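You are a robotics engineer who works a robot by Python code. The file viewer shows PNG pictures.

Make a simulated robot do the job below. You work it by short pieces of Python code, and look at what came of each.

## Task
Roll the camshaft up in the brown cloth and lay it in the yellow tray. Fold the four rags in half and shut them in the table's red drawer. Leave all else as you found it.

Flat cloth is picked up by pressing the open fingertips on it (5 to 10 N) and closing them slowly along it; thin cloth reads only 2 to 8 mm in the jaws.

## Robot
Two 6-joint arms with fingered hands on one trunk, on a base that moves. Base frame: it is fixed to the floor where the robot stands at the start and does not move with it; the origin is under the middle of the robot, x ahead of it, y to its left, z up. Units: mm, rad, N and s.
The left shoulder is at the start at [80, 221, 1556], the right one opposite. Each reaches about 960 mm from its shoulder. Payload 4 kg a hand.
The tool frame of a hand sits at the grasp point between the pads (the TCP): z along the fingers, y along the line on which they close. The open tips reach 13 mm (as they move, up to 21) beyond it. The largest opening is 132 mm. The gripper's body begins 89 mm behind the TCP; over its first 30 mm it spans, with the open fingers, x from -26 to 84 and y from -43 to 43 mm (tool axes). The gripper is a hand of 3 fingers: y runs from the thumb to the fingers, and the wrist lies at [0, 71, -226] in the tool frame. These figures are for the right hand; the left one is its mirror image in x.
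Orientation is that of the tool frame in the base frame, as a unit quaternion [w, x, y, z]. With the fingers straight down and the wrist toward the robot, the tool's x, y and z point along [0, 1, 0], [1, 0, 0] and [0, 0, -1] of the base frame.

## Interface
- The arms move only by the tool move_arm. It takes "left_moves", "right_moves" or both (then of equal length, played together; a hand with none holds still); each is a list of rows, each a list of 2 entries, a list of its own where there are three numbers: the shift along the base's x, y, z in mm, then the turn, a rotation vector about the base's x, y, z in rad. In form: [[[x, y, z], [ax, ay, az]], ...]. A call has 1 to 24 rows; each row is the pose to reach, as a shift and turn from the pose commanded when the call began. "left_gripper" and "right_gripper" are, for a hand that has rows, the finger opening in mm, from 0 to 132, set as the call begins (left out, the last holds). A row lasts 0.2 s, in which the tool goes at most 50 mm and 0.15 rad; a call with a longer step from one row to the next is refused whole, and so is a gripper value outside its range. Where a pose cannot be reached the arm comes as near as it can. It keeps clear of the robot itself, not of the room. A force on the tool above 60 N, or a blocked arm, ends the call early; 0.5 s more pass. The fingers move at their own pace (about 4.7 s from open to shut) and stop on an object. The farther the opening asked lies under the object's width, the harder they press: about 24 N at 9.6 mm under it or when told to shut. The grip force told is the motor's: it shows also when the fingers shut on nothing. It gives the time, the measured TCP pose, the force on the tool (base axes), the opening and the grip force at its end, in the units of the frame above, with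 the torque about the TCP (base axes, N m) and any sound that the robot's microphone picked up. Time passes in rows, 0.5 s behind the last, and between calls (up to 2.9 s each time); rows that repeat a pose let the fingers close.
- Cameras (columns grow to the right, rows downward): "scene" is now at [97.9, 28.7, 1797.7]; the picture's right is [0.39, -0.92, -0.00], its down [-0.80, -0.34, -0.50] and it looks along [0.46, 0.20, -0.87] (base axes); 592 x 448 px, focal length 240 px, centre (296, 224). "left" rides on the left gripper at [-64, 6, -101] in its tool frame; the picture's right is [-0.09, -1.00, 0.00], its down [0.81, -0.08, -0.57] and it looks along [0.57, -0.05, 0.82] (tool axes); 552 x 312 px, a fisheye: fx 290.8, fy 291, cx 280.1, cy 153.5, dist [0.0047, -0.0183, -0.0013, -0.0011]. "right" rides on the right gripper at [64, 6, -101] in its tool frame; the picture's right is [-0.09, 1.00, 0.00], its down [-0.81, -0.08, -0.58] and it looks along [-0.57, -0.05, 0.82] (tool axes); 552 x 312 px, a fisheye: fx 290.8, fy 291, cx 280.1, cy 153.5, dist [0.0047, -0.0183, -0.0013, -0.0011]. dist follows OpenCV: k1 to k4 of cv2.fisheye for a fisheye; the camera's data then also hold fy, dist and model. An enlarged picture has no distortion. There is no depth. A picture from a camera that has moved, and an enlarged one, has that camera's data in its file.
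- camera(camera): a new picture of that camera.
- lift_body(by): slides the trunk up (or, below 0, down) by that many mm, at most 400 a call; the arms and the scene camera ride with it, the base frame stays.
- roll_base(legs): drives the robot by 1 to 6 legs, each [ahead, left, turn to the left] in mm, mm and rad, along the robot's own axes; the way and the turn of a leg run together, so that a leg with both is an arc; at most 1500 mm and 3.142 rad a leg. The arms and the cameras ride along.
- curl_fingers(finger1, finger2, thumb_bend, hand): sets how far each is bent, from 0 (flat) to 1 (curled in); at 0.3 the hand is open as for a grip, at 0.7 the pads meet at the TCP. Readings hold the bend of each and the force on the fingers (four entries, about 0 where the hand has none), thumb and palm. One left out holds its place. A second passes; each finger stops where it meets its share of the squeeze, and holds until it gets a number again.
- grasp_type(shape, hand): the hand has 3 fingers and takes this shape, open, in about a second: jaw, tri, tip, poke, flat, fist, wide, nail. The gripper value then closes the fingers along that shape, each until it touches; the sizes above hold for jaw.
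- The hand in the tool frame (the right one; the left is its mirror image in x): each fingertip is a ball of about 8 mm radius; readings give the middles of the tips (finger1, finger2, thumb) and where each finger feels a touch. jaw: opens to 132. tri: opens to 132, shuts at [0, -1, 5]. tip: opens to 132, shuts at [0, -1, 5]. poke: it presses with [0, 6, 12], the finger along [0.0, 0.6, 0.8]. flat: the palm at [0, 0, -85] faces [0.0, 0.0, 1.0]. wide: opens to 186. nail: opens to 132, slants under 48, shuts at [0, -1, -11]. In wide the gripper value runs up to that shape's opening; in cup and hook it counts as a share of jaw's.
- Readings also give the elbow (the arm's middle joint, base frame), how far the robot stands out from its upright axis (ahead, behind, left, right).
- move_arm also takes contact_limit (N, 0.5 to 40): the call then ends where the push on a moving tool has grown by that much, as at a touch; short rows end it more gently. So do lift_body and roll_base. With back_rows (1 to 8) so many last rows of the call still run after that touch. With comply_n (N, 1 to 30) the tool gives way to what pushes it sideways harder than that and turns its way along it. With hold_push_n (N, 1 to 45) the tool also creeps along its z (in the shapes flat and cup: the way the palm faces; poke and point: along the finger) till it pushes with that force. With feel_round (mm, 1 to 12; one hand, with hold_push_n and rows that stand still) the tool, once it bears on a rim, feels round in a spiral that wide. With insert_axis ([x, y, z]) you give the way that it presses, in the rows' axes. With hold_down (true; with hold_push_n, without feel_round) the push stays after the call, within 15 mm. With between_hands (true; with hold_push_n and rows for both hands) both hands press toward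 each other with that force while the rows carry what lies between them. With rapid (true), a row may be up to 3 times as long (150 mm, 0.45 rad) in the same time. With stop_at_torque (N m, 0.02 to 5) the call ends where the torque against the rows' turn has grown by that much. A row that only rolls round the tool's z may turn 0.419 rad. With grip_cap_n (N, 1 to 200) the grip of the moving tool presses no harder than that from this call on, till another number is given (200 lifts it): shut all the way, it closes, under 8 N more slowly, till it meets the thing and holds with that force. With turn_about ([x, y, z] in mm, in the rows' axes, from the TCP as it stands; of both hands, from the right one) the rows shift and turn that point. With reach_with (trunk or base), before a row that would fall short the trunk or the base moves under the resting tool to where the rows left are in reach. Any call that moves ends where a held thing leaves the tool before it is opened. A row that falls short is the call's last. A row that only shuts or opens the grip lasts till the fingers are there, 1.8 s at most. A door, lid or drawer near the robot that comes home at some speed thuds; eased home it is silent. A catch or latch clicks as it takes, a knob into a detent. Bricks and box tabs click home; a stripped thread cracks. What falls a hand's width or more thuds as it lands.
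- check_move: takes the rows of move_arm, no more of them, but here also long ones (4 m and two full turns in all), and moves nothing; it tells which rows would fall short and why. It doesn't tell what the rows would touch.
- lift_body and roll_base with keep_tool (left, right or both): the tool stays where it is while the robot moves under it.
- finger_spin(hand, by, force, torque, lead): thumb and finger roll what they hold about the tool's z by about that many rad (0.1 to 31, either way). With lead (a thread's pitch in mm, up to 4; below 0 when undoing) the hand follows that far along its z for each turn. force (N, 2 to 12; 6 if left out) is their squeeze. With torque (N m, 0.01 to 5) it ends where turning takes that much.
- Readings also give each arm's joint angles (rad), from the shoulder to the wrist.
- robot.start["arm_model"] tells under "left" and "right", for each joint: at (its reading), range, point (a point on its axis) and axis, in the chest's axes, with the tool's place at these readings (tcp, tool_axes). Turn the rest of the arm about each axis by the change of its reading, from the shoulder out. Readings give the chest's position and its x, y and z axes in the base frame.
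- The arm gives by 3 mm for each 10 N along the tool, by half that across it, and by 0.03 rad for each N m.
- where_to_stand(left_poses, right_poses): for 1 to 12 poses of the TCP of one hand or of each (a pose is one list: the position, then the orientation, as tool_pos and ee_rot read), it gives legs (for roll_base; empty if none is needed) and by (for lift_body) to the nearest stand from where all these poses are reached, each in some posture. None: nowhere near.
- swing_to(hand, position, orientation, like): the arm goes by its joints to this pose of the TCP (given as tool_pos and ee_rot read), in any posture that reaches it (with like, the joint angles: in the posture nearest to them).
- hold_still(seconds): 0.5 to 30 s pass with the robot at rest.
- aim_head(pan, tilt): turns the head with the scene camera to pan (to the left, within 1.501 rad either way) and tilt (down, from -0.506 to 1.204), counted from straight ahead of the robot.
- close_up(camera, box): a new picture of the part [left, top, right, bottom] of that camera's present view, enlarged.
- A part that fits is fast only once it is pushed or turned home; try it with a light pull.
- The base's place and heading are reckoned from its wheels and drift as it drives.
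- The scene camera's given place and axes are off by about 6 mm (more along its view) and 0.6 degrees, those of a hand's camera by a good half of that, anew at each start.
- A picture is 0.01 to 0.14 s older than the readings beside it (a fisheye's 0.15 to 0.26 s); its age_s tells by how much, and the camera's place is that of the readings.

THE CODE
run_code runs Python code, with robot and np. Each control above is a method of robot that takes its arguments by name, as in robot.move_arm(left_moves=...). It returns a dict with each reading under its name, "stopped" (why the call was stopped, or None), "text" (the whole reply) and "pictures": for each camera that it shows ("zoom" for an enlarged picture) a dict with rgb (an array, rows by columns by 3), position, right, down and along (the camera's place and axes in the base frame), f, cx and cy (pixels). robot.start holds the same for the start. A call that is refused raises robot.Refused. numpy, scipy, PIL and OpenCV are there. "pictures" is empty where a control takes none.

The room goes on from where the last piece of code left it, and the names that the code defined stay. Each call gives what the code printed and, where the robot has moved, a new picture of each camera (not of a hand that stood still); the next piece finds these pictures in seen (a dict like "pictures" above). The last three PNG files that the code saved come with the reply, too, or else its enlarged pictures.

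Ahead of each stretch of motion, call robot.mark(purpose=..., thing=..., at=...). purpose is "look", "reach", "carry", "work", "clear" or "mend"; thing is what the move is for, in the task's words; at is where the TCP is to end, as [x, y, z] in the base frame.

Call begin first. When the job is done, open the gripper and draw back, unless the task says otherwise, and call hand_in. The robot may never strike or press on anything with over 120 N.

Request:
begin()

```text
The code runs in /workdir/runs/start0.
clock: 0.0
left_tool_pos: [369.8, 222.4, 973.7]
left_ee_rot: [0.174, 0.684, 0.686, 0.175]
left_wrist_force: [0.0, 0.0, 0.0]
left_torque: [0.0, 0.0, 0.0]
left_grip_width: 132.0
left_grip_force: 0.0
left_shape: jaw
left_bend: [0.3, 0.3, 0.3]
left_finger forces: [0.1, 0.1, 0.0, 0.1, 0.0, 0.0]
left_fingertips: [[-12.4, 73.7, 5.0], [12.3, 74.4, 5.4], [-0.4, -74.9, 4.0]]
left_joint angles: [0.003, -0.375, 0.0, 2.096, 0.0, -1.918, 0.002]
left_elbow: [-22.0, 221.0, 1193.0]
right_tool_pos: [566.5, 25.5, 971.6]
right_ee_rot: [0.002, 0.708, 0.706, 0.001]
right_wrist_force: [0.0, 0.0, 0.0]
right_torque: [0.0, 0.0, 0.0]
right_grip_width: 132.0
right_grip_force: 0.0
right_shape: jaw
right_bend: [0.3, 0.3, 0.3]
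right_finger forces: [0.0, 0.0, 0.0, 0.0, 0.0, 0.1]
right_fingertips: [[11.4, 73.8, 4.3], [-11.9, 74.5, 5.2], [0.1, -74.8, 4.1]]
right_joint angles: [-0.417, 0.726, 0.0, 0.654, 0.291, -2.012, 0.459]
right_elbow: [334.0, -108.0, 1301.0]
trunk travel left (down, up): [-809.0, 31.0]
robot x, y, heading: [-1.3, -0.0, -0.001]
stands out: [700.0, 290.0, 290.0, 310.0]
chest position: [3.2, 1.1, 1556.0]
chest axes: [[1.0, 0.0, -0.0021], [0.0, 1.0, -0.0007], [0.0021, 0.0007, 1.0]]
head pan, tilt: [0.405, 1.044]
at 0 s; pictures: scene, right, left
```

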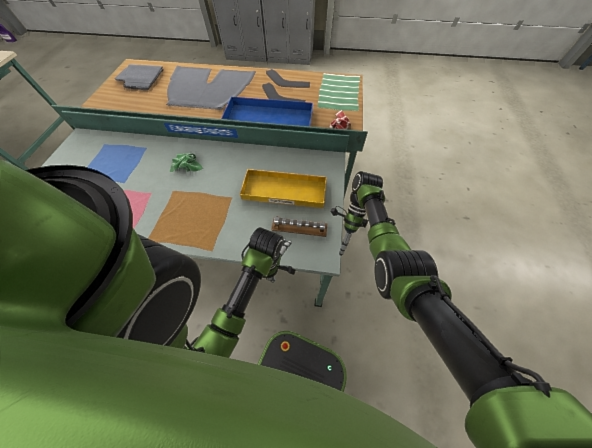

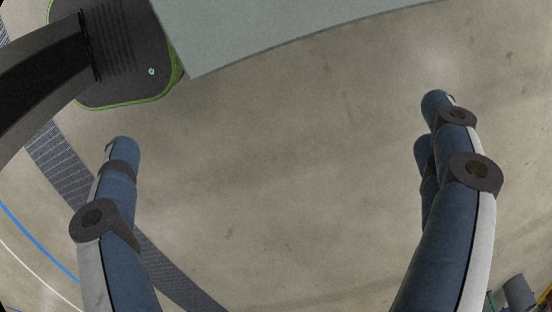

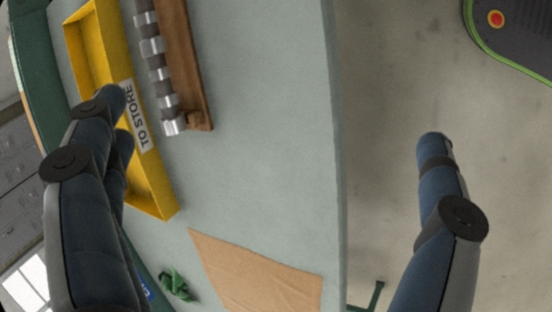

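```python
import pprint
from PIL import Image
print(robot.start.keys())
pprint.pprint(robot.start['arm_model'])
p=robot.start['pictures']['scene']
print({k:v for k,v in p.items() if k!='rgb'})
r=robot.close_up(camera='scene',box=[0,100,200,260])
r=robot.close_up(camera='scene',box=[140,130,360,300])
r=robot.close_up(camera='scene',box=[60,40,380,160])
```

```text
dict_keys(['stopped', 'text', 'clock', 'left_tool_pos', 'left_ee_rot', 'left_wrist_force', 'left_torque', 'left_grip_width', 'left_grip_force', 'left_shape', 'left_bend', 'left_finger forces', 'left_fingertips', 'left_joint angles', 'left_elbow', 'right_tool_pos', 'right_ee_rot', 'right_wrist_force', 'right_torque', 'right_grip_width', 'right_grip_force', 'right_shape', 'right_bend', 'right_finger forces', 'right_fingertips', 'right_joint angles', 'right_elbow', 'trunk travel left (down, up)', 'robot x, y, heading', 'stands out', 'chest position', 'chest axes', 'head pan, tilt', 'pictures', 'arm_model'])
{'left': {'at': [0.00279, -0.37559, 0.0, 2.09544, 0.00017, -1.91724, 0.00105],
          'axis': [[-0.0021, -0.0007, 1.0],
                   [0.0027, -1.0, -0.0007],
                   [0.0, 0.0, 0.0],
                   [0.0027, -1.0, -0.0007],
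                   [-0.9886, -0.0026, -0.1504],
                   [0.0027, -1.0, -0.0005],
                   [0.1942, 0.0, 0.981]],
          'point': [[76.6, 219.7, 104.1],
                    [76.8, 219.7, 0.5],
                    [35.8, 219.7, -104.3],
                    [-24.7, 219.7, -362.5],
                    [89.2, 220.0, -383.6],
                    [319.1, 220.6, -348.6],
                    [305.5, 220.6, -417.3]],
          'range': [[-1.8675, 1.8675],
                    [-1.15192, 2.16421],
                    [0.0, 0.0],
                    [0.03491, 2.56563],
                    [-2.86234, 2.86234],
                    [-2.00713, 2.00713],
                    [-3.00197, 3.00197]],
          'slides': [False, False, False, False, False, False, False],
          'tcp': [365.8, 221.0, -580.4],
          'tool_axes': [[-0.0038, 1.0, 0.0008],
                        [0.8763, 0.003, 0.4817],
                        [0.4817, 0.0025, -0.8763]]},
 'right': {'at': [-0.41748, 0.72623, 0.0, 0.65397, 0.29164, -2.01184, 0.45955],
           'axis': [[0.0021, 0.0007, -1.0],
                    [0.4054, -0.9141, 0.0002],
                    [0.0, 0.0, 0.0],
                    [0.4054, -0.9141, 0.0002],
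                    [0.898, 0.3982, -0.1874],
                    [0.339, -0.8974, -0.2823],
                    [-0.6371, 0.0018, -0.7708]],
           'point': [[76.6, -222.0, 103.7],
                     [76.8, -221.9, 0.1],
                     [145.3, -191.6, -83.8],
                     [330.9, -109.3, -254.4],
                     [422.7, -68.6, -312.2],
                     [631.5, 24.0, -355.8],
                     [586.9, 24.1, -409.8]],
           'range': [[-1.8675, 1.8675],
                     [-1.15192, 2.16421],
                     [0.0, 0.0],
                     [0.03491, 2.56563],
                     [-2.86234, 2.86234],
                     [-2.00713, 2.00713],
                     [-3.00197, 3.00197]],
           'slides': [False, False, False, False, False, False, False],
           'tcp': [562.5, 24.2, -581.9],
           'tool_axes': [[0.0032, 1.0, -0.0002],
                         [1.0, -0.0032, 0.0074],
                         [0.0074, -0.0003, -1.0]]}}
{'position': array([  97.9,   28.7, 1797.7]), 'right': array([ 3.936e-01, -9.193e-01, -2.000e-04]), 'down': array([-0.7954, -0.3404, -0.5014]), 'along': array([ 0.4609,  0.1975, -0.8652]), 'f': 240.0, 'cx': 296.0, 'cy': 224.0, 'age_s': 0.132}
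at 0 s; pictures: 002_zoom.png, 003_zoom.png, 004_zoom.png
```

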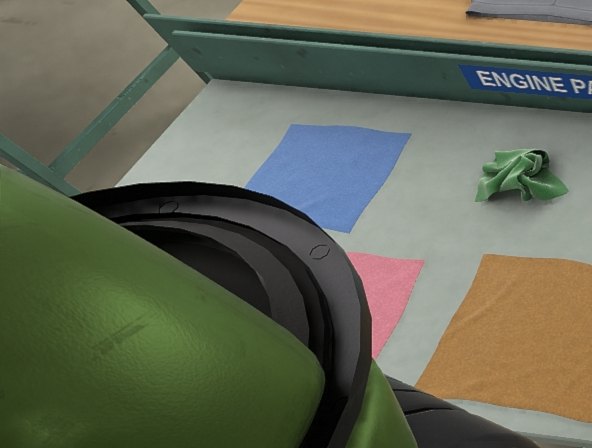

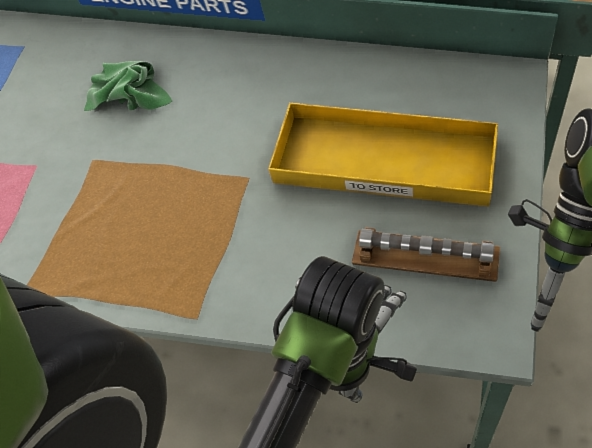

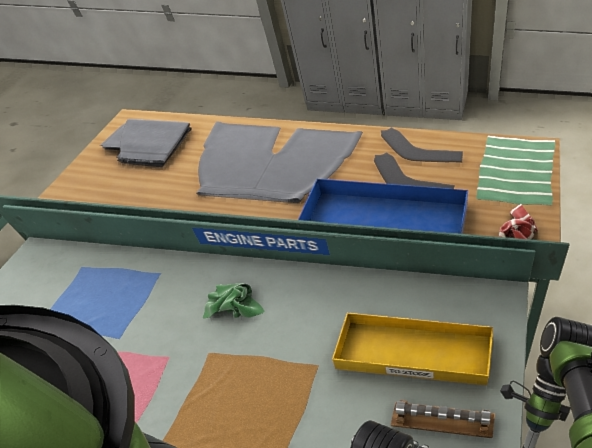

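```python
import cv2
from scipy.spatial.transform import Rotation as Rot
np.set_printoptions(precision=3,suppress=True,linewidth=160)
def ray(p,u,v):
    if 'dist' in p and p.get('dist') is not None and np.any(p['dist']):
        K=np.array([[p['f'],0,p['cx']],[0,p.get('fy',p['f']),p['cy']],[0,0,1.]])
        x,y=cv2.fisheye.undistortPoints(np.array([[[u,v]]],float),K,np.array(p['dist'],float).reshape(4,1))[0,0]
    else:
        x,y=(u-p['cx'])/p['f'],(v-p['cy'])/p.get('fy',p['f'])
    d=np.array(p['along'])+x*np.array(p['right'])+y*np.array(p['down'])
    return np.array(p['position'],float),d/np.linalg.norm(d)
def onz(p,u,v,z):
    o,d=ray(p,u,v); return o+d*(z-o[2])/d[2]
def proj(p,P):
    q=np.array(P,float)-np.array(p['position']); c=np.array([q@p['right'],q@p['down'],q@p['along']])
    if 'dist' in p and p.get('dist') is not None and np.any(p['dist']):
        r=np.hypot(c[0],c[1]); th=np.arctan2(r,c[2]); k=p['dist']
        td=th*(1+k[0]*th**2+k[1]*th**4+k[2]*th**6+k[3]*th**8)
        return np.array([p['cx']+p['f']*td*c[0]/max(r,1e-9),p['cy']+p.get('fy',p['f'])*td*c[1]/max(r,1e-9)])
    return np.array([p['cx']+p['f']*c[0]/c[2],p['cy']+p.get('fy',p['f'])*c[1]/c[2]])
def tri(*obs):
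    A=np.zeros((3,3));b=np.zeros(3);R=[]
    for p,u,v in obs:
        o,d=ray(p,u,v);M=np.eye(3)-np.outer(d,d);A+=M;b+=M@o;R.append((o,M))
    X=np.linalg.solve(A,b); return X,[float(np.linalg.norm(M@(X-o))) for o,M in R]
def save(p,name,s=2):
    im=Image.fromarray(np.asarray(p['rgb']).astype('uint8')); im=im.resize((im.width*s,im.height*s),Image.BICUBIC); im.save(name)
S0=robot.start['pictures']['scene'];L0=robot.start['pictures']['left'];R0=robot.start['pictures']['right']
print({k:v for k,v in L0.items() if k!='rgb'})
Z1=robot.close_up(camera='scene',box=[140,130,360,300])['pictures']['zoom']
print({k:v for k,v in Z1.items() if k!='rgb'})
print('cloth far right',tri((Z1,249,178),(L0,188,228)))
print('cloth near right',tri((Z1,197,319),(L0,323,277)))
print('table corner',tri((Z1,531,381),(R0,191,78)))
print('stand corner',tri((Z1,351,266),(L0,212,131)))
save(L0,'a.png');save(R0,'b.png')
```

```text
{'position': array([ 326.9,  157.5, 1065.6]), 'right': array([-0.875, -0.097, -0.475]), 'down': array([-0.345,  0.813,  0.469]), 'along': array([ 0.34 ,  0.574, -0.745]), 'f': 290.8, 'cx': 280.1, 'cy': 153.5, 'fy': 291.0, 'dist': array([ 0.005, -0.018, -0.001, -0.001]), 'model': 'fisheye', 'age_s': 0.237}
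{'position': array([  97.9,   28.7, 1797.7]), 'right': array([ 0.394, -0.919, -0.   ]), 'down': array([-0.795, -0.34 , -0.501]), 'along': array([ 0.461,  0.198, -0.865]), 'f': 632.4, 'cx': 417.2, 'cy': 247.7, 'age_s': 0.132}
cloth far right (array([632.009, 613.939, 812.56 ]), [5.9321348159758625, 5.932134815976029])
cloth near right (array([346.045, 537.873, 817.931]), [0.7798915371874308, 0.7798915371874636])
table corner (array([472.229,  -7.187, 793.156]), [5.581435488753342, 5.581435488753321])
stand corner (array([530.812, 342.051, 832.322]), [2.984783563712201, 2.9847835637120883])
at 0 s; pictures: a.png, b.png
```

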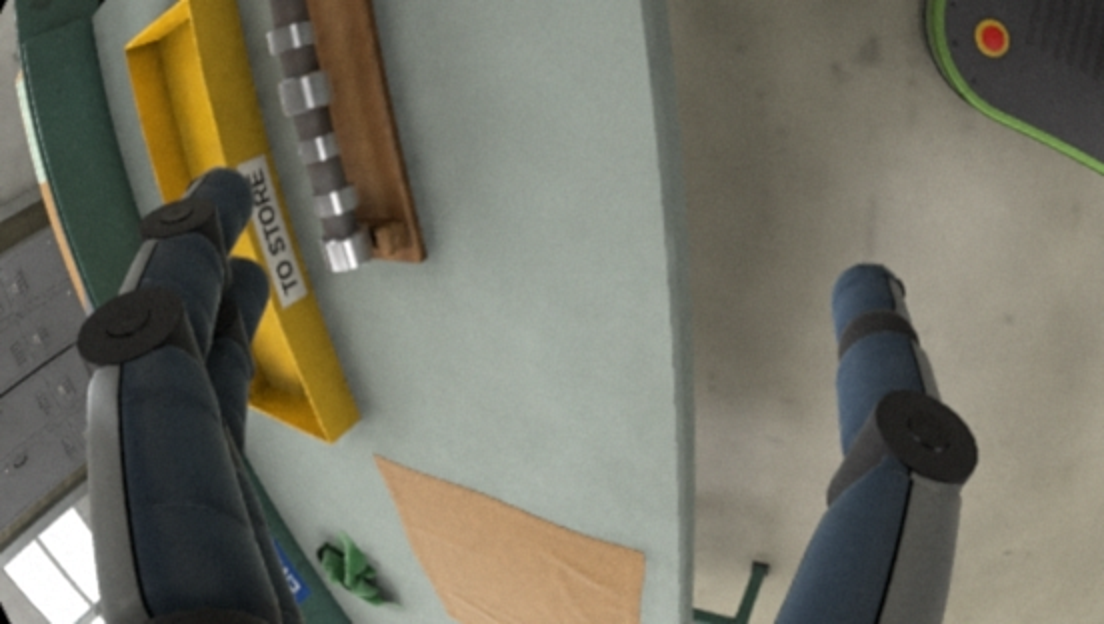

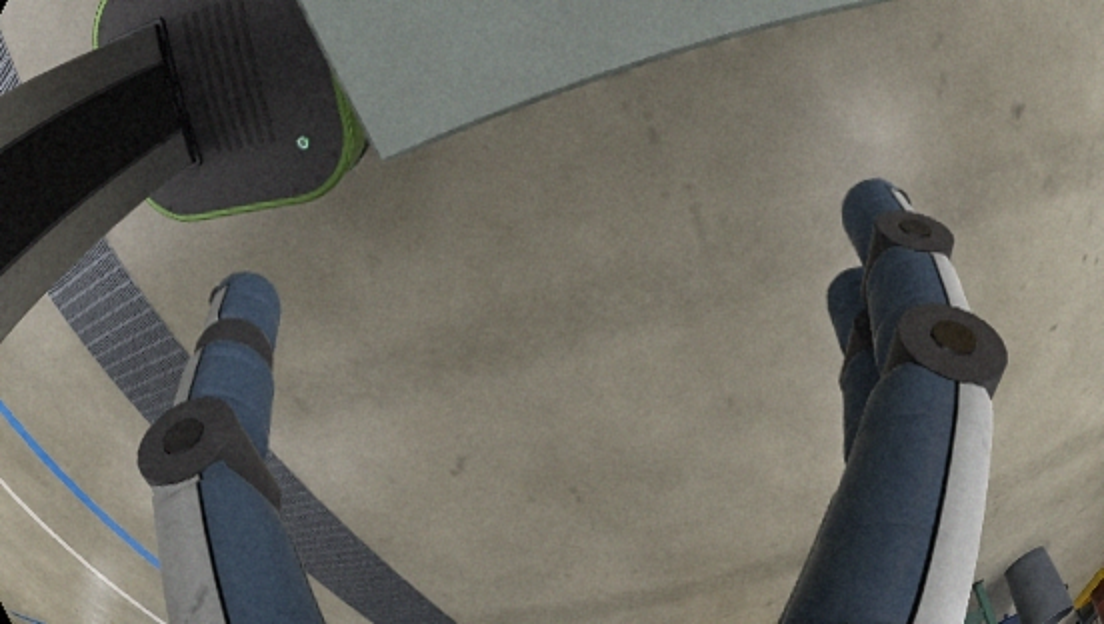

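```python
def projN(p,P):
    q=P-np.array(p['position']); cx=q@np.array(p['right']);cy=q@np.array(p['down']);cz=q@np.array(p['along'])
    if 'dist' in p and p.get('dist') is not None and np.any(p['dist']):
        r=np.hypot(cx,cy); th=np.arctan2(r,cz); k=p['dist']
        td=th*(1+k[0]*th**2+k[1]*th**4+k[2]*th**6+k[3]*th**8); r=np.maximum(r,1e-9)
        return p['cx']+p['f']*td*cx/r,p['cy']+p.get('fy',p['f'])*td*cy/r
    cz=np.where(cz>1,cz,np.nan)
    return p['cx']+p['f']*cx/cz,p['cy']+p.get('fy',p['f'])*cy/cz
def topmap(p,xr,yr,z,s=1.0,name='top.png',grid=100,T=None):
    # image: up=+x, left=+y
    xs=np.arange(xr[1],xr[0],-1/s);ys=np.arange(yr[1],yr[0],-1/s)
    X,Y=np.meshgrid(xs,ys,indexing='ij');P=np.stack([X,Y,np.full_like(X,z)],-1)
    if T is not None: P=T(P)
    u,v=projN(p,P)
    im=cv2.remap(np.asarray(p['rgb']).astype('uint8'),np.nan_to_num(u,nan=-9).astype('float32'),np.nan_to_num(v,nan=-9).astype('float32'),cv2.INTER_CUBIC)
    im=np.ascontiguousarray(im);raw=im.copy()
    if grid:
        ov=im.copy()
        for x in range(int(np.ceil(xr[0]/grid))*grid,int(xr[1])+1,grid):
            r=int(round((xr[1]-x)*s));cv2.line(ov,(0,r),(im.shape[1],r),(255,255,255),1)
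        for y in range(int(np.ceil(yr[0]/grid))*grid,int(yr[1])+1,grid):
            c=int(round((yr[1]-y)*s));cv2.line(ov,(c,0),(c,im.shape[0]),(255,255,255),1)
        im=cv2.addWeighted(im,0.72,ov,0.28,0)
        for x in range(int(np.ceil(xr[0]/grid))*grid,int(xr[1])+1,grid):
            r=int(round((xr[1]-x)*s));cv2.putText(im,str(x),(2,r-2),0,0.4,(255,255,0),1)
        for y in range(int(np.ceil(yr[0]/grid))*grid,int(yr[1])+1,grid):
            c=int(round((yr[1]-y)*s));cv2.putText(im,str(y),(c+2,12),0,0.4,(255,255,0),1)
    if name: Image.fromarray(im).save(name)
    return raw
topmap(S0,(-100,1300),(-200,1700),815,0.6)
for n,(u,v) in dict(nearR=(531,381),farR=(549,58),near=(160,335)).items(): print(n,onz(Z1,u,v,815))
```

```text
nearR [466.386 -11.46  815.   ]
farR [1172.278  177.191  815.   ]
near [298.808 580.238 815.   ]
at 0 s; pictures: top.png
```

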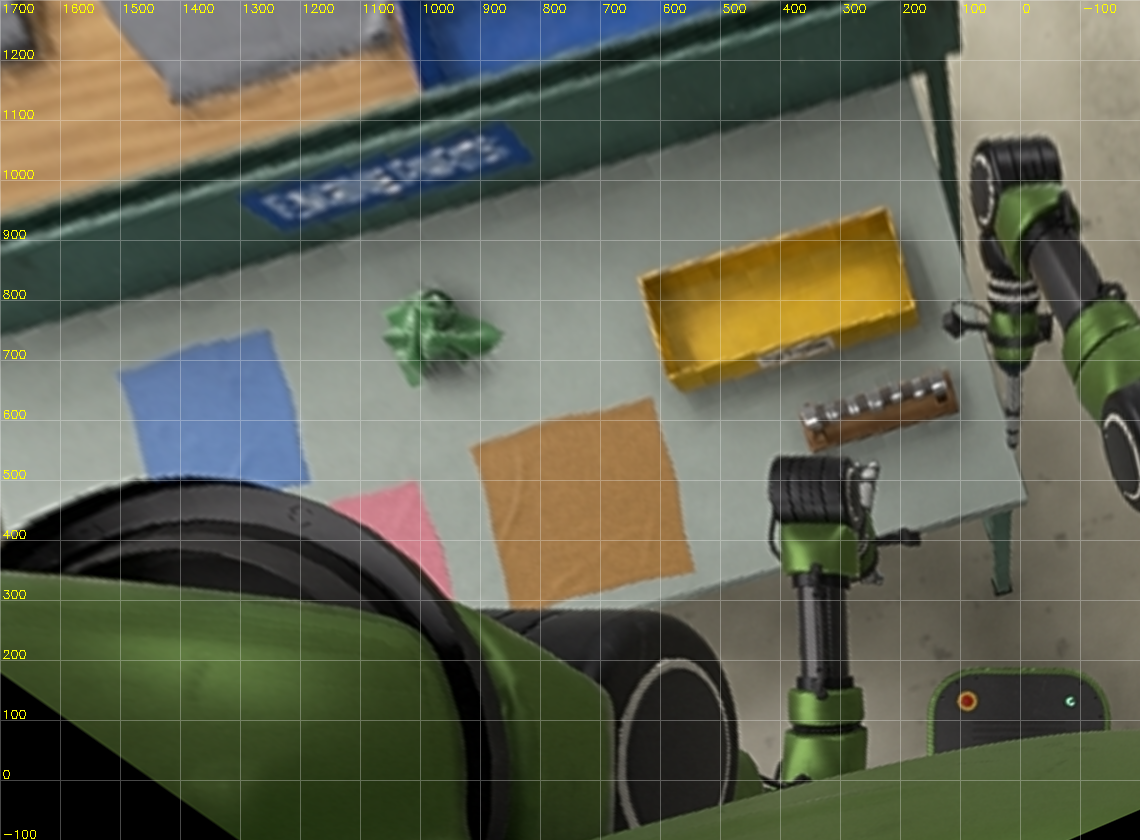

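```python
Zc=robot.close_up(camera='scene',box=[262,195,342,255])['pictures']['zoom']
Zl=robot.close_up(camera='left',box=[90,0,290,150])['pictures']['zoom']
Zt=robot.close_up(camera='scene',box=[230,150,340,233])['pictures']['zoom']
print(Zc['rgb'].shape,Zl['rgb'].shape)
print({k:v for k,v in Zl.items() if k!='rgb'})
```

```text
(448, 592, 3) (552, 552, 3)
{'position': array([ 326.9,  157.5, 1065.6]), 'right': array([-0.875, -0.097, -0.475]), 'down': array([-0.345,  0.813,  0.469]), 'along': array([ 0.34 ,  0.574, -0.745]), 'f': 602.6, 'cx': 529.0, 'cy': 492.9, 'age_s': 0.237}
at 0 s; pictures: 006_zoom.png, 007_zoom.png, 008_zoom.png
```

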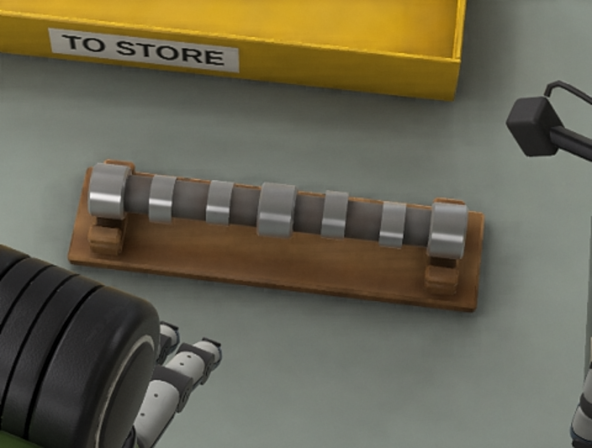

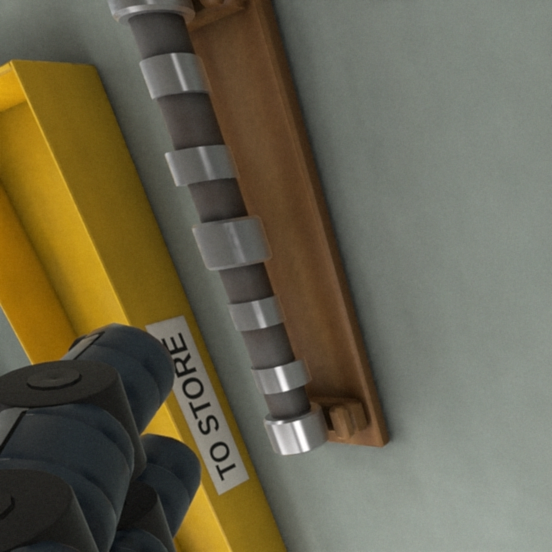

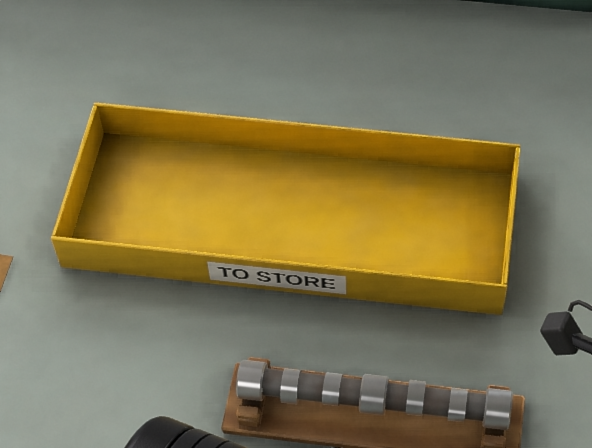

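```python
print('mid journal',tri((Zc,277,209),(Zl,231,243)))
print('left journal',tri((Zc,108,190),(Zl,296,430)))
print('lobe2',tri((Zc,162,198),(Zl,281,378)))
print('lobe 6',tri((Zc,393,224),(Zl,173,74)))
print('stand corner',tri((Zc,69,262),(Zl,388,442)))
print('tray bottom near right',tri((Zt,503,313),(Zl,96,66)))
print('tray top near right',tri((Zt,507,286),(Zl,12,61)))
AM=robot.start['arm_model']
def q2R(q): return Rot.from_quat([q[1],q[2],q[3],q[0]]).as_matrix()
def R2q(R):
    x,y,z,w=Rot.from_matrix(R).as_quat(); q=np.array([w,x,y,z]); return q if w>=0 else -q
def fk(h,q,pts=False):
    m=AM[h];R=np.eye(3);t=np.zeros(3);P=[]
    for i in range(7):
        a=np.array(m['axis'][i]);p=np.array(m['point'][i]);P.append(R@p+t)
        if np.linalg.norm(a)<.5: continue
        Ri=Rot.from_rotvec(a/np.linalg.norm(a)*(q[i]-m['at'][i])).as_matrix()
        t=t+R@(p-Ri@p);R=R@Ri
    o=(R@np.array(m['tcp'])+t,R@np.array(m['tool_axes']).T)
    return o+(P,) if pts else o
from scipy.optimize import least_squares
idx=[0,1,3,4,5,6]
def ik(h,p,Rt,q0):
    lo=np.array(AM[h]['range'])[idx,0];hi=np.array(AM[h]['range'])[idx,1]
    def f(x):
        q=np.zeros(7);q[idx]=x;pp,RR=fk(h,q)
        return np.r_[pp-p,300*Rot.from_matrix(RR@Rt.T).as_rotvec()]
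    s=least_squares(f,np.clip(np.array(q0)[idx],lo+1e-4,hi-1e-4),bounds=(lo,hi),max_nfev=60)
    q=np.zeros(7);q[idx]=s.x;return q,np.linalg.norm(s.fun)
def Rtool(ydir_deg,tilt=0,side=0):
    # fingers down; tool y (thumb->fingers) has that heading; tilt>0 leans tool z toward +y_tool; side leans z toward +x_tool
    a=np.radians(ydir_deg);y=np.array([np.cos(a),np.sin(a),0]);z=np.array([0,0,-1.]);R=np.c_[np.cross(y,z),y,z]
    return R@Rot.from_euler('x',-tilt,degrees=True).as_matrix()@Rot.from_euler('y',side,degrees=True).as_matrix()
for h in ['left','right']:
    q0=AM[h]['at']
    for yd,tl in [(0,0),(0,15),(0,30),(90,0),(-90,0),(150,0),(-150,0),(180,0)]:
        out=[]
        for x,y,z in [(350,120,-730),(500,120,-730),(650,120,-730),(350,120,-600),(500,120,-600),(650,120,-600)]:
            yy=y if h=='left' else -y
            best=None
            for s in [q0,[0,0.3,0,1,0,-1,2.5],[0,0.3,0,1,0,-1,-2.5],[0,0.3,0,1,1,-1,1],[0,0.3,0,1,-1,-1,-1]]:
                q,e=ik(h,np.array([x,yy,z]),Rtool(yd,tl),s)
                if e<1: best=(q,e);break
                if best is None or e<best[1]: best=(q,e)
            out.append('%4.0f'%best[1]+(str(np.round(best[0][idx],1)) if x==500 else ''))
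        print(h,yd,tl,' '.join(out))
```

```text
mid journal (array([615.807, 240.497, 844.105]), [6.606173783147945, 6.606173783147869])
left journal (array([580.34 , 337.822, 852.513]), [5.261980626508648, 5.261980626508649])
lobe2 (array([589.392, 306.977, 850.021]), [6.702334144212129, 6.702334144212201])
lobe 6 (array([639.332, 170.537, 839.053]), [5.978115523766331, 5.978115523766262])
stand corner (array([538.915, 346.415, 821.715]), [4.583997404910012, 4.583997404910063])
tray bottom near right (array([774.271, 175.129, 792.679]), [7.518583325595106, 7.518583325595135])
tray top near right (array([770.819, 174.996, 840.74 ]), [7.350223607139092, 7.350223607139121])
left 0 0    0    0[-0.2  0.5  0.5  0.1 -1.7  0.2]   84   82   64[-0.2  0.5  0.9  0.2 -2.   0.2]   24
left 0 15    0    0[-0.2  0.3  1.   0.1 -1.7  0.2]   43   24   24[-0.2  0.1  1.5  0.1 -2.   0.3]    0
left 0 30    0    0[-0.3  0.1  1.2  0.  -1.5  0.3]    8    0    0[-0.3  0.   1.7  0.  -1.9  0.3]    0
left 90 0    0    0[-0.1  0.2  1.   0.7 -1.3  1.4]   37    0    0[-0.1  0.1  1.5  0.7 -1.6  1.7]    0
left -90 0    0    0[-0.4  0.3  0.9 -0.6 -1.5 -1. ]   52    1    0[-0.4  0.2  1.4 -0.7 -1.9 -1.3]    0
left 150 0    0    0[-0.2  0.   1.3  0.4 -0.7  2.6]    1    0    0[-0.2 -0.   1.7  0.3 -1.   2.7]    0
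left -150 0    0    0[-0.4  0.1  1.2 -0.7 -0.9 -1.9]   10    0    0[-0.4  0.   1.7 -0.6 -1.2 -2.2]    0
left 180 0    0    0[-0.3  0.   1.3 -0.3 -0.6 -2.7]    0    0    0[-0.3 -0.   1.7 -0.2 -1.  -2.8]    0
right 0 0    0    0[-0.2  0.5  0.5  0.1 -1.7  0.2]   84   82   64[-0.2  0.5  0.8  0.2 -2.   0.2]   25
right 0 15    0    0[-0.2  0.3  1.   0.1 -1.7  0.2]   43   24   24[-0.2  0.1  1.5  0.1 -2.   0.3]    0
right 0 30    0    0[-0.3  0.1  1.2  0.  -1.5  0.3]    8    0    0[-0.3  0.   1.7  0.  -1.9  0.3]    0
right 90 0    0    0[-0.4  0.3  0.9 -0.6 -1.5 -1. ]   52    2    0[-0.4  0.2  1.4 -0.7 -1.9 -1.3]    0
right -90 0    0    0[-0.1  0.2  1.   0.7 -1.3  1.4]   37    0    0[-0.1  0.1  1.5  0.7 -1.6  1.7]    0
right 150 0    0    0[-0.4  0.1  1.2 -0.7 -0.9 -1.9]   10    0    0[-0.4  0.   1.7 -0.6 -1.2 -2.2]    0
right -150 0    0    0[-0.2  0.   1.3  0.4 -0.7  2.6]    1    0    0[-0.2 -0.   1.7  0.3 -1.   2.7]    0
right 180 0    0    0[-0.3  0.   1.3 -0.3 -0.6 -2.7]    0    0    0[-0.3 -0.   1.7 -0.2 -1.  -2.8]    0
at 0 s; pictures: none, as the robot has not moved
```

```python
robot.mark(purpose='reach',thing='camshaft',at=[517,620,972])
r=robot.roll_base(legs=[[40,441,0.275]])
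print(r['text'])
```

```text
clock: 3.0
left_tool_pos: [270.5, 755.4, 974.1]
left_ee_rot: [0.147, 0.579, 0.777, 0.197]
left_wrist_force: [-0.1, 0.2, 0.5]
left_torque: [-0.05, 0.02, -0.02]
left_grip_width: 132.0
left_grip_force: 0.1
left_shape: jaw
left_bend: [0.3, 0.3, 0.3]
left_finger forces: [0.0, 0.0, 0.0, 0.0, 0.0, 0.1]
left_fingertips: [[-12.4, 73.7, 5.0], [12.3, 74.4, 5.4], [-0.4, -74.9, 4.0]]
left_joint angles: [0.002, -0.375, 0.0, 2.094, 0.002, -1.92, 0.002]
left_elbow: [-106.0, 645.0, 1193.0]
right_tool_pos: [514.8, 622.0, 971.6]
right_ee_rot: [0.001, 0.6, 0.8, 0.001]
right_wrist_force: [0.0, 1.2, -0.3]
right_torque: [-0.21, -0.01, 0.02]
right_grip_width: 132.0
right_grip_force: 0.1
right_shape: jaw
right_bend: [0.3, 0.3, 0.3]
right_finger forces: [0.0, 0.0, 0.0, 0.0, 0.0, 0.0]
right_fingertips: [[11.4, 73.8, 4.3], [-11.9, 74.5, 5.2], [0.1, -74.8, 4.1]]
right_joint angles: [-0.415, 0.728, 0.0, 0.653, 0.291, -2.012, 0.459]
right_elbow: [329.0, 430.0, 1301.0]
trunk travel left (down, up): [-809.0, 31.0]
robot x, y, heading: [-18.9, 440.0, 0.284]
stands out: [700.0, 290.0, 290.0, 320.0]
chest position: [-18.5, 439.0, 1556.0]
chest axes: [[0.9592, 0.2826, -0.0022], [-0.2826, 0.9592, 0.0011], [0.0024, -0.0004, 1.0]]
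head pan, tilt: [0.405, 1.044]
at 3 s; pictures: scene, right, left
```

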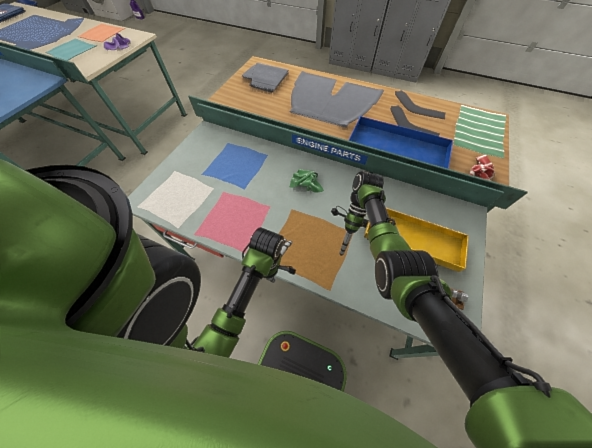

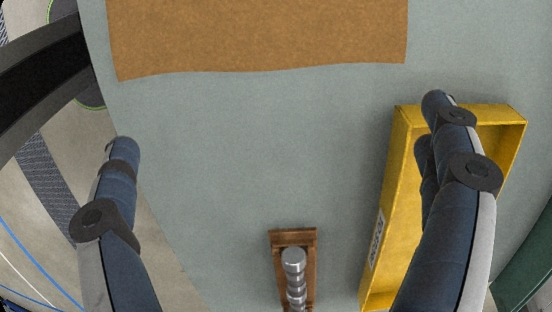

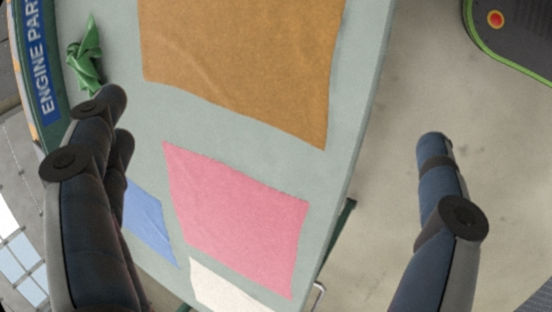

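```python
last=r
S1,L1,R1=seen['scene'],seen['left'],seen['right']
Za=robot.close_up(camera='scene',box=[125,135,305,271])['pictures']['zoom']
Zd=robot.close_up(camera='scene',box=[145,205,245,281])['pictures']['zoom']
Zb=robot.close_up(camera='scene',box=[250,160,430,296])['pictures']['zoom']
```

```text
at 3 s; pictures: 011_zoom.png, 012_zoom.png, 013_zoom.png
```

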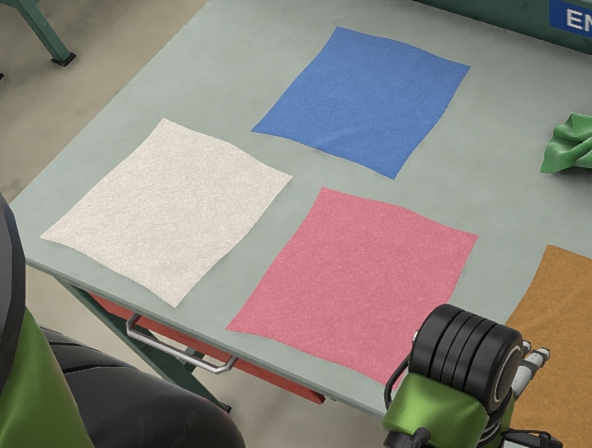

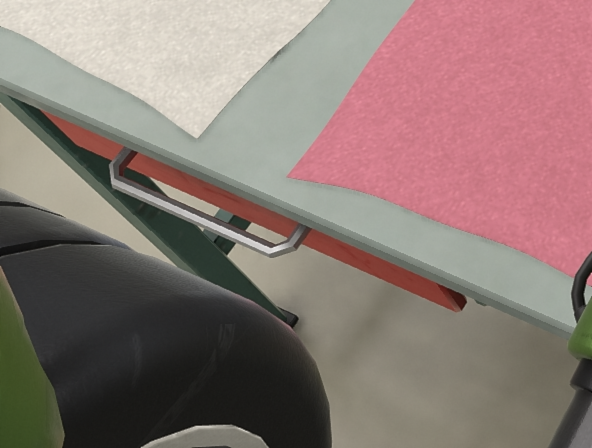

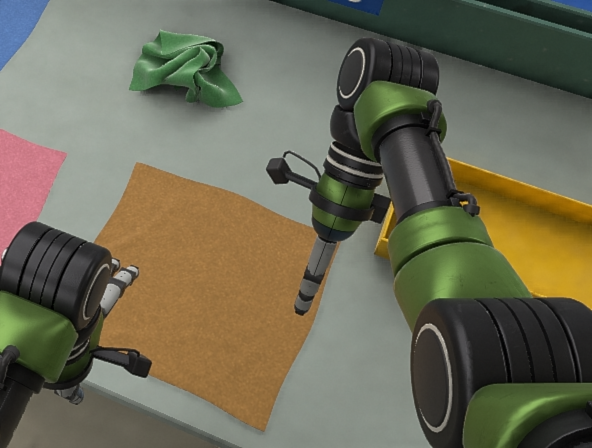

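```python
class Frame:
    def __init__(s,x,y,th): s.o=np.array([x,y,0.]);s.th=th;s.R=Rot.from_euler('z',th).as_matrix()
    def b(s,P): return np.asarray(P,float)@s.R.T+s.o
    def w(s,P): return (np.asarray(P,float)-s.o)@s.R
W=Frame(-18.9,440,0.284)
def triW(*o):
    X,e=tri(*o);return W.w(X),np.round(e,1)
print('brown nearR',triW((Zb,265,431),(R1,118,81)))
print('brown farR',triW((Zb,339,240),(R1,405,63)))
print('brown farL',triW((Zb,137,162),(L1,144,79)))
print('pink farR',triW((Za,477,235),(L1,164,141)))
print('pink nearL',triW((Za,226,329),(L1,290,298)))
print('pink farL',triW((Za,322,187),(L1,187,246)))
# thumb tip of right hand in scene zoom
for h,p in [('right',R1),('left',L1)]:
    Rt=q2R(last[h+'_ee_rot']);t=np.array(last[h+'_tool_pos'])
    for f in last[h+'_fingertips']:
        P=t+Rt@np.array(f);print(h,f,'scene zoom',proj(Zb,P),'hand',proj(p,P))
topmap(S1,(250,1150),(-550,1250),815,0.65,'a.png',T=W.b)
topmap(R1,(300,1000),(-550,300),815,1,'b.png',T=W.b)
topmap(L1,(300,1000),(0,900),815,1,'c.png',T=W.b)
```

```text
brown nearR (array([385.679,   5.51 , 801.828]), array([6.7, 6.7]))
brown farR (array([699.42 ,  -8.999, 777.609]), array([1.2, 1.2]))
brown farL (array([688.942, 313.611, 807.899]), array([5.4, 5.4]))
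pink farR (array([660.354, 419.201, 806.524]), array([6.1, 6.1]))
pink nearL (array([381.57 , 668.616, 809.346]), array([2., 2.]))
pink farL (array([634.5  , 671.934, 821.92 ]), array([7.1, 7.1]))
right [11.4, 73.8, 4.3] scene zoom [319.594 196.283] hand [445.564 102.017]
right [-11.9, 74.5, 5.2] scene zoom [337.922 202.638] hand [436.947 144.606]
right [0.1, -74.8, 4.1] scene zoom [290.257 302.254] hand [127.213 148.633]
left [-12.4, 73.7, 5.0] scene zoom [121.747 270.282] hand [116.485  99.532]
left [12.3, 74.4, 5.4] scene zoom [101.893 261.937] hand [125.037 145.12 ]
left [-0.4, -74.9, 4.0] scene zoom [ 66.207 391.576] hand [433.851 148.505]
at 3 s; pictures: a.png, b.png, c.png
```

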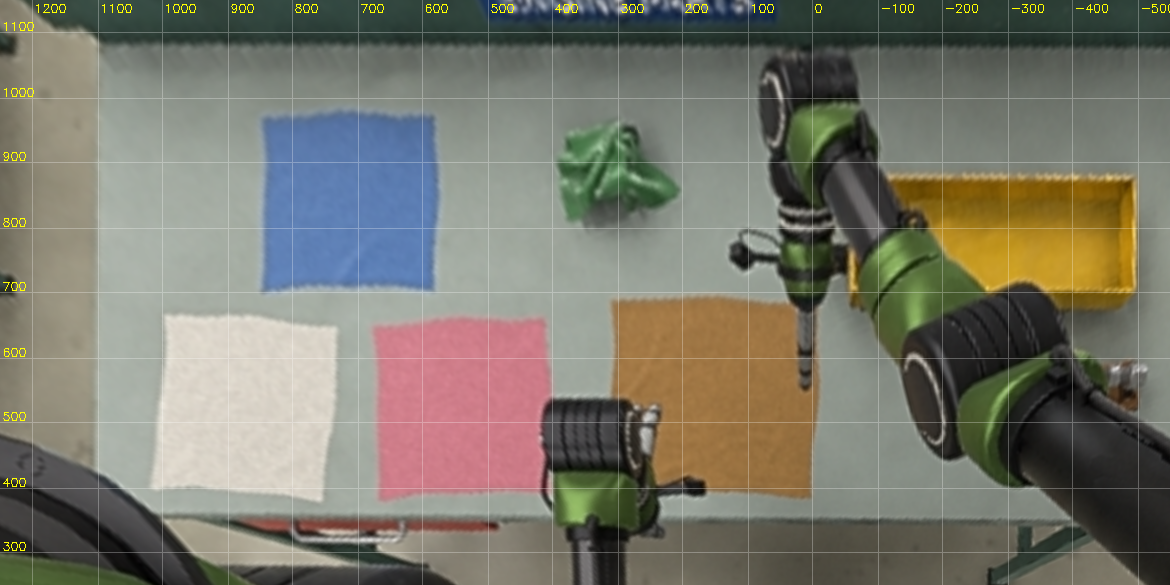

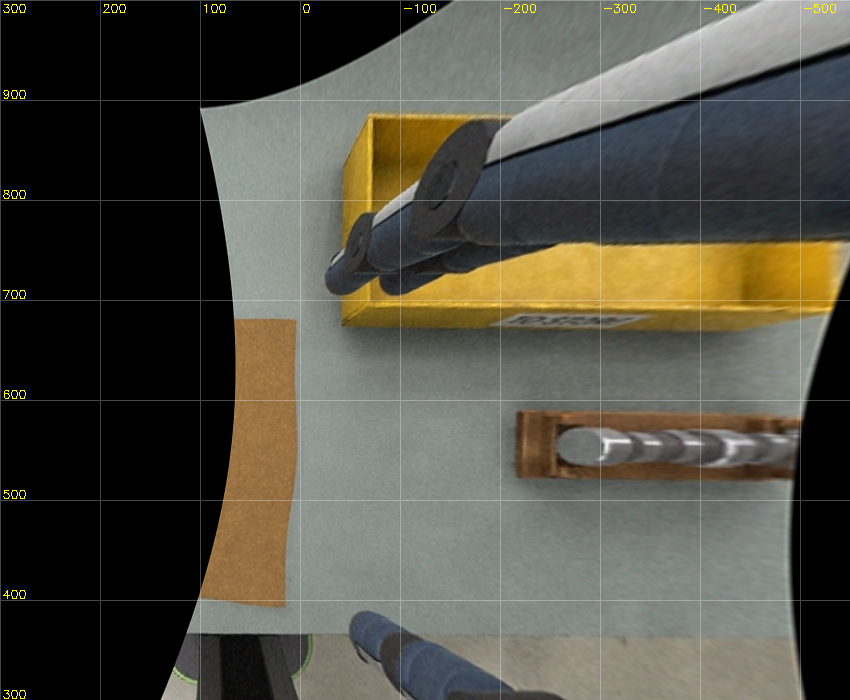

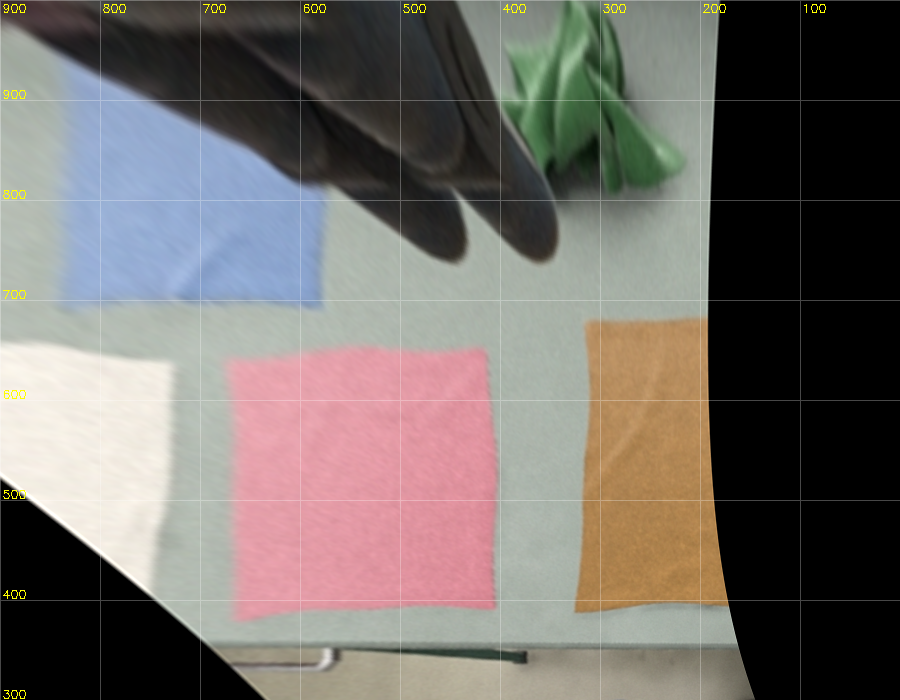

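```python
from scipy.spatial.transform import Slerp
from scipy.ndimage import gaussian_filter1d
LOG=[]
def upd(r,quiet=False):
    global last
    last=dict(last);last.update({k:v for k,v in r.items() if k!='pictures'});LOG.append(r)
    if not quiet: rep(r)
    return r
def pose(h,r=None):
    r=r or last
    return W.w(r[h+'_tool_pos']),W.R.T@q2R(r[h+'_ee_rot'])
def tips(h,r=None):
    r=r or last;p,R=pose(h,r);return p+np.array(r[h+'_fingertips'])@R.T
def rep(r=None,hands=('left','right')):
    r=r or last
    print('t',r.get('clock'),'stopped',r.get('stopped'),'chest z',r.get('chest position',[0,0,0])[2])
    for h in hands:
        p,R=pose(h,r)
        print(' ',h,np.round(p,1),'z',np.round(R[:,2],2),'y',np.round(R[:,1],2),'F',np.round(np.array(r[h+'_wrist_force'])@W.R,1),'w',r[h+'_grip_width'],'gf',r[h+'_grip_force'],'ff',r[h+'_finger forces'])
    known=('left_','right_','clock','trunk','robot x','stands','chest','head pan')
    ex=[l for l in r['text'].split('\n') if l and not l.startswith(known)]
    for l in ex: print('  >',l)
def dense(keys,rnd=25):
    # keys: list of (p,R); returns finely sampled, corner-rounded path
    P=[];Q=[]
    for (p0,R0_),(p1,R1_) in zip(keys[:-1],keys[1:]):
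        rv=Rot.from_matrix(R1_@R0_.T).as_rotvec();n=max(2,int(max(np.linalg.norm(np.array(p1)-p0),np.linalg.norm(rv)*330)))
        for t in np.arange(n)/n:
            P.append(np.array(p0)+(np.array(p1)-p0)*t);Q.append((Rot.from_rotvec(rv*t)*Rot.from_matrix(R0_)).as_quat())
    P.append(np.array(keys[-1][0],float));Q.append(Rot.from_matrix(keys[-1][1]).as_quat())
    P=np.array(P);Q=np.array(Q)
    for i in range(1,len(Q)):
        if Q[i]@Q[i-1]<0: Q[i]*=-1
    if rnd and len(keys)>2:
        def sm(A):
            m=min(len(A)-1,int(2*rnd));B=np.r_[2*A[0]-A[m:0:-1],A,2*A[-1]-A[-2:-m-2:-1]]
            return gaussian_filter1d(B,min(rnd/2,m/4),axis=0,truncate=3.9)[m:m+len(A)]
        P=sm(P);Q=sm(Q)
    return P,Q/np.linalg.norm(Q,axis=1)[:,None]
def ease(n,e=1):
    v=np.ones(n)
    if e and n>=4: v[0]=.55;v[-1]=.4;v[-2]=.8
    return np.cumsum(v)/v.sum()
def sample(keys,n,rnd=25,e=1):
    P,Q=dense(keys,rnd);out=[]
    for s in ease(n,e):
        x=s*(len(P)-1);i=min(int(x),len(P)-2);f=x-i
        out.append((P[i]*(1-f)+P[i+1]*f,Rot.from_quat(Q[i]*(1-f)+Q[i+1]*f).as_matrix()))
    return out
def nrows(keys,step,rnd=25):
    L=len(dense(keys,rnd)[0]);n=max(1,int(np.ceil(L/step)))
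    return n if n<3 else int(np.ceil(L/step+1.25))
def torows(p0,R0_,poses):
    return [[(W.R@(p-p0)).round(2).tolist(),(W.R@Rot.from_matrix(R@R0_.T).as_rotvec()).round(5).tolist()] for p,R in poses]
def go(left=None,right=None,lg=None,rg=None,step=45,n=None,hold=0,rnd=25,check=False,start=None,e=1,quiet=False,**kw):
    K={}
    for h,k in (('left',left),('right',right)):
        if k is not None:
            s=(start or {}).get(h) or pose(h)
            K[h]=[s]+[(np.array(p,float),s[1] if R is None else R) for p,R in k]
    if n is None: n=max(nrows(k,step,rnd) for k in K.values())
    a={}
    for h,k in K.items():
        ps=sample(k,n,rnd,e);ps+=[ps[-1]]*hold;a[h+'_moves']=torows(*k[0],ps)
    if check:
        r=robot.check_move(**a);print(n,'rows:',r['text']);return r
    if lg is not None:a['left_gripper']=lg
    if rg is not None:a['right_gripper']=rg
    return upd(robot.move_arm(**a,**kw),quiet)
def mark(purpose,thing,p): robot.mark(purpose=purpose,thing=thing,at=W.b(p).round(0).tolist())
def reach(h,p,R,dz=0,db=(0,0),q0=None):
    C=np.array(last['chest axes']).T;c=np.array(last['chest position'])+[0,0,dz]+W.R@np.array([db[0],db[1],0])
    q,e=ik(h,C.T@(W.b(p)-c),C.T@W.R@R,q0 if q0 is not None else last[h+'_joint angles'])
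    return np.round(q[idx],2),round(e,1)
for dz in (0,-60,-120):
    print('dz',dz)
    for nm,h,p,R in [('cam',"right",(553,-360,848),Rtool(0,0)),('cam',"right",(553,-360,848),Rtool(0,8)),('cam hi',"right",(553,-360,920),Rtool(0,8)),('lay',"right",(500,166,832),Rtool(0,8)),('pinR',"right",(420,71,822),Rtool(0,0)),('pinL',"left",(420,261,822),Rtool(0,0)),
      ('foldR',"right",(540,71,830),Rtool(0,25)),('rollR',"right",(730,71,845),Rtool(0,40)),('rollL',"left",(730,261,845),Rtool(0,40)),('pick',"right",(690,166,835),Rtool(0,25)),('tray',"right",(770,-270,838),Rtool(0,25))]:
        print(' ',nm,*reach(h,p,R,dz))
```

```text
dz 0
  cam [ 0.25  0.76  0.21 -0.16 -1.62 -0.2 ] 16.6
  cam [ 0.26  0.6   0.51 -0.14 -1.65 -0.23] 0.0
  cam hi [ 0.26  0.45  0.99 -0.15 -1.98 -0.28] 0.0
  lay [-0.7   0.77  0.21  0.35 -1.36  0.55] 47.3
  pinR [-0.61  0.59  0.4   0.38 -1.59  0.51] 0.0
  pinL [ 0.1   0.18  1.06 -0.07 -1.93 -0.1 ] 0.0
  foldR [-0.59  0.61  0.43  0.15 -1.26  0.53] 0.0
  rollR [-0.47  0.79  0.21  0.02 -0.92  0.44] 76.0
  rollL [ 0.07  0.74  0.21  0.   -0.93 -0.07] 27.0
  pick [-0.58  0.83  0.21  0.17 -1.1   0.48] 115.3
  tray [ 0.07  0.81  0.21 -0.02 -1.16 -0.06] 88.1
dz -60
  cam [ 0.25  0.62  0.65 -0.17 -1.94 -0.25] 0.0
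  cam [ 0.26  0.46  0.93 -0.15 -1.94 -0.28] 0.0
  cam hi [ 0.27  0.47  1.05 -0.16 -2.01 -0.31] 41.6
  lay [-0.7   0.84  0.21  0.35 -1.48  0.59] 16.5
  pinR [-0.61  0.41  0.92  0.4  -1.9   0.64] 0.0
  pinL [ 0.1   0.12  1.26 -0.07 -2.01 -0.12] 33.4
  foldR [-0.59  0.44  0.91  0.14 -1.58  0.58] 0.0
  rollR [-0.47  0.86  0.21  0.01 -1.02  0.46] 42.3
  rollL [ 0.07  0.66  0.54  0.   -1.2  -0.07] 0.0
  pick [-0.58  0.9   0.21  0.16 -1.2   0.5 ] 84.7
  tray [ 0.07  0.88  0.21 -0.02 -1.26 -0.06] 56.9
dz -120
  cam [ 0.25  0.72  0.58 -0.18 -2.01 -0.27] 33.7
  cam [ 0.27  0.46  1.05 -0.16 -2.01 -0.31] 32.1
  cam hi [ 0.28  0.46  1.14 -0.17 -2.01 -0.35] 87.9
  lay [-0.7   0.74  0.59  0.35 -1.76  0.69] 0.0
  pinR [-0.62  0.37  1.11  0.43 -2.01  0.72] 21.9
  pinL [ 0.11  0.02  1.48 -0.08 -2.01 -0.14] 80.0
  foldR [-0.59  0.4   1.17  0.15 -1.78  0.61] 0.0
  rollR [-0.48  0.93  0.21  0.   -1.13  0.47] 12.7
  rollL [ 0.07  0.55  0.92  0.   -1.47 -0.07] 0.0
  pick [-0.58  0.97  0.21  0.15 -1.31  0.52] 58.0
  tray [ 0.07  0.96  0.21 -0.02 -1.38 -0.06] 29.8
at 3 s; pictures: none, as the robot has not moved
```

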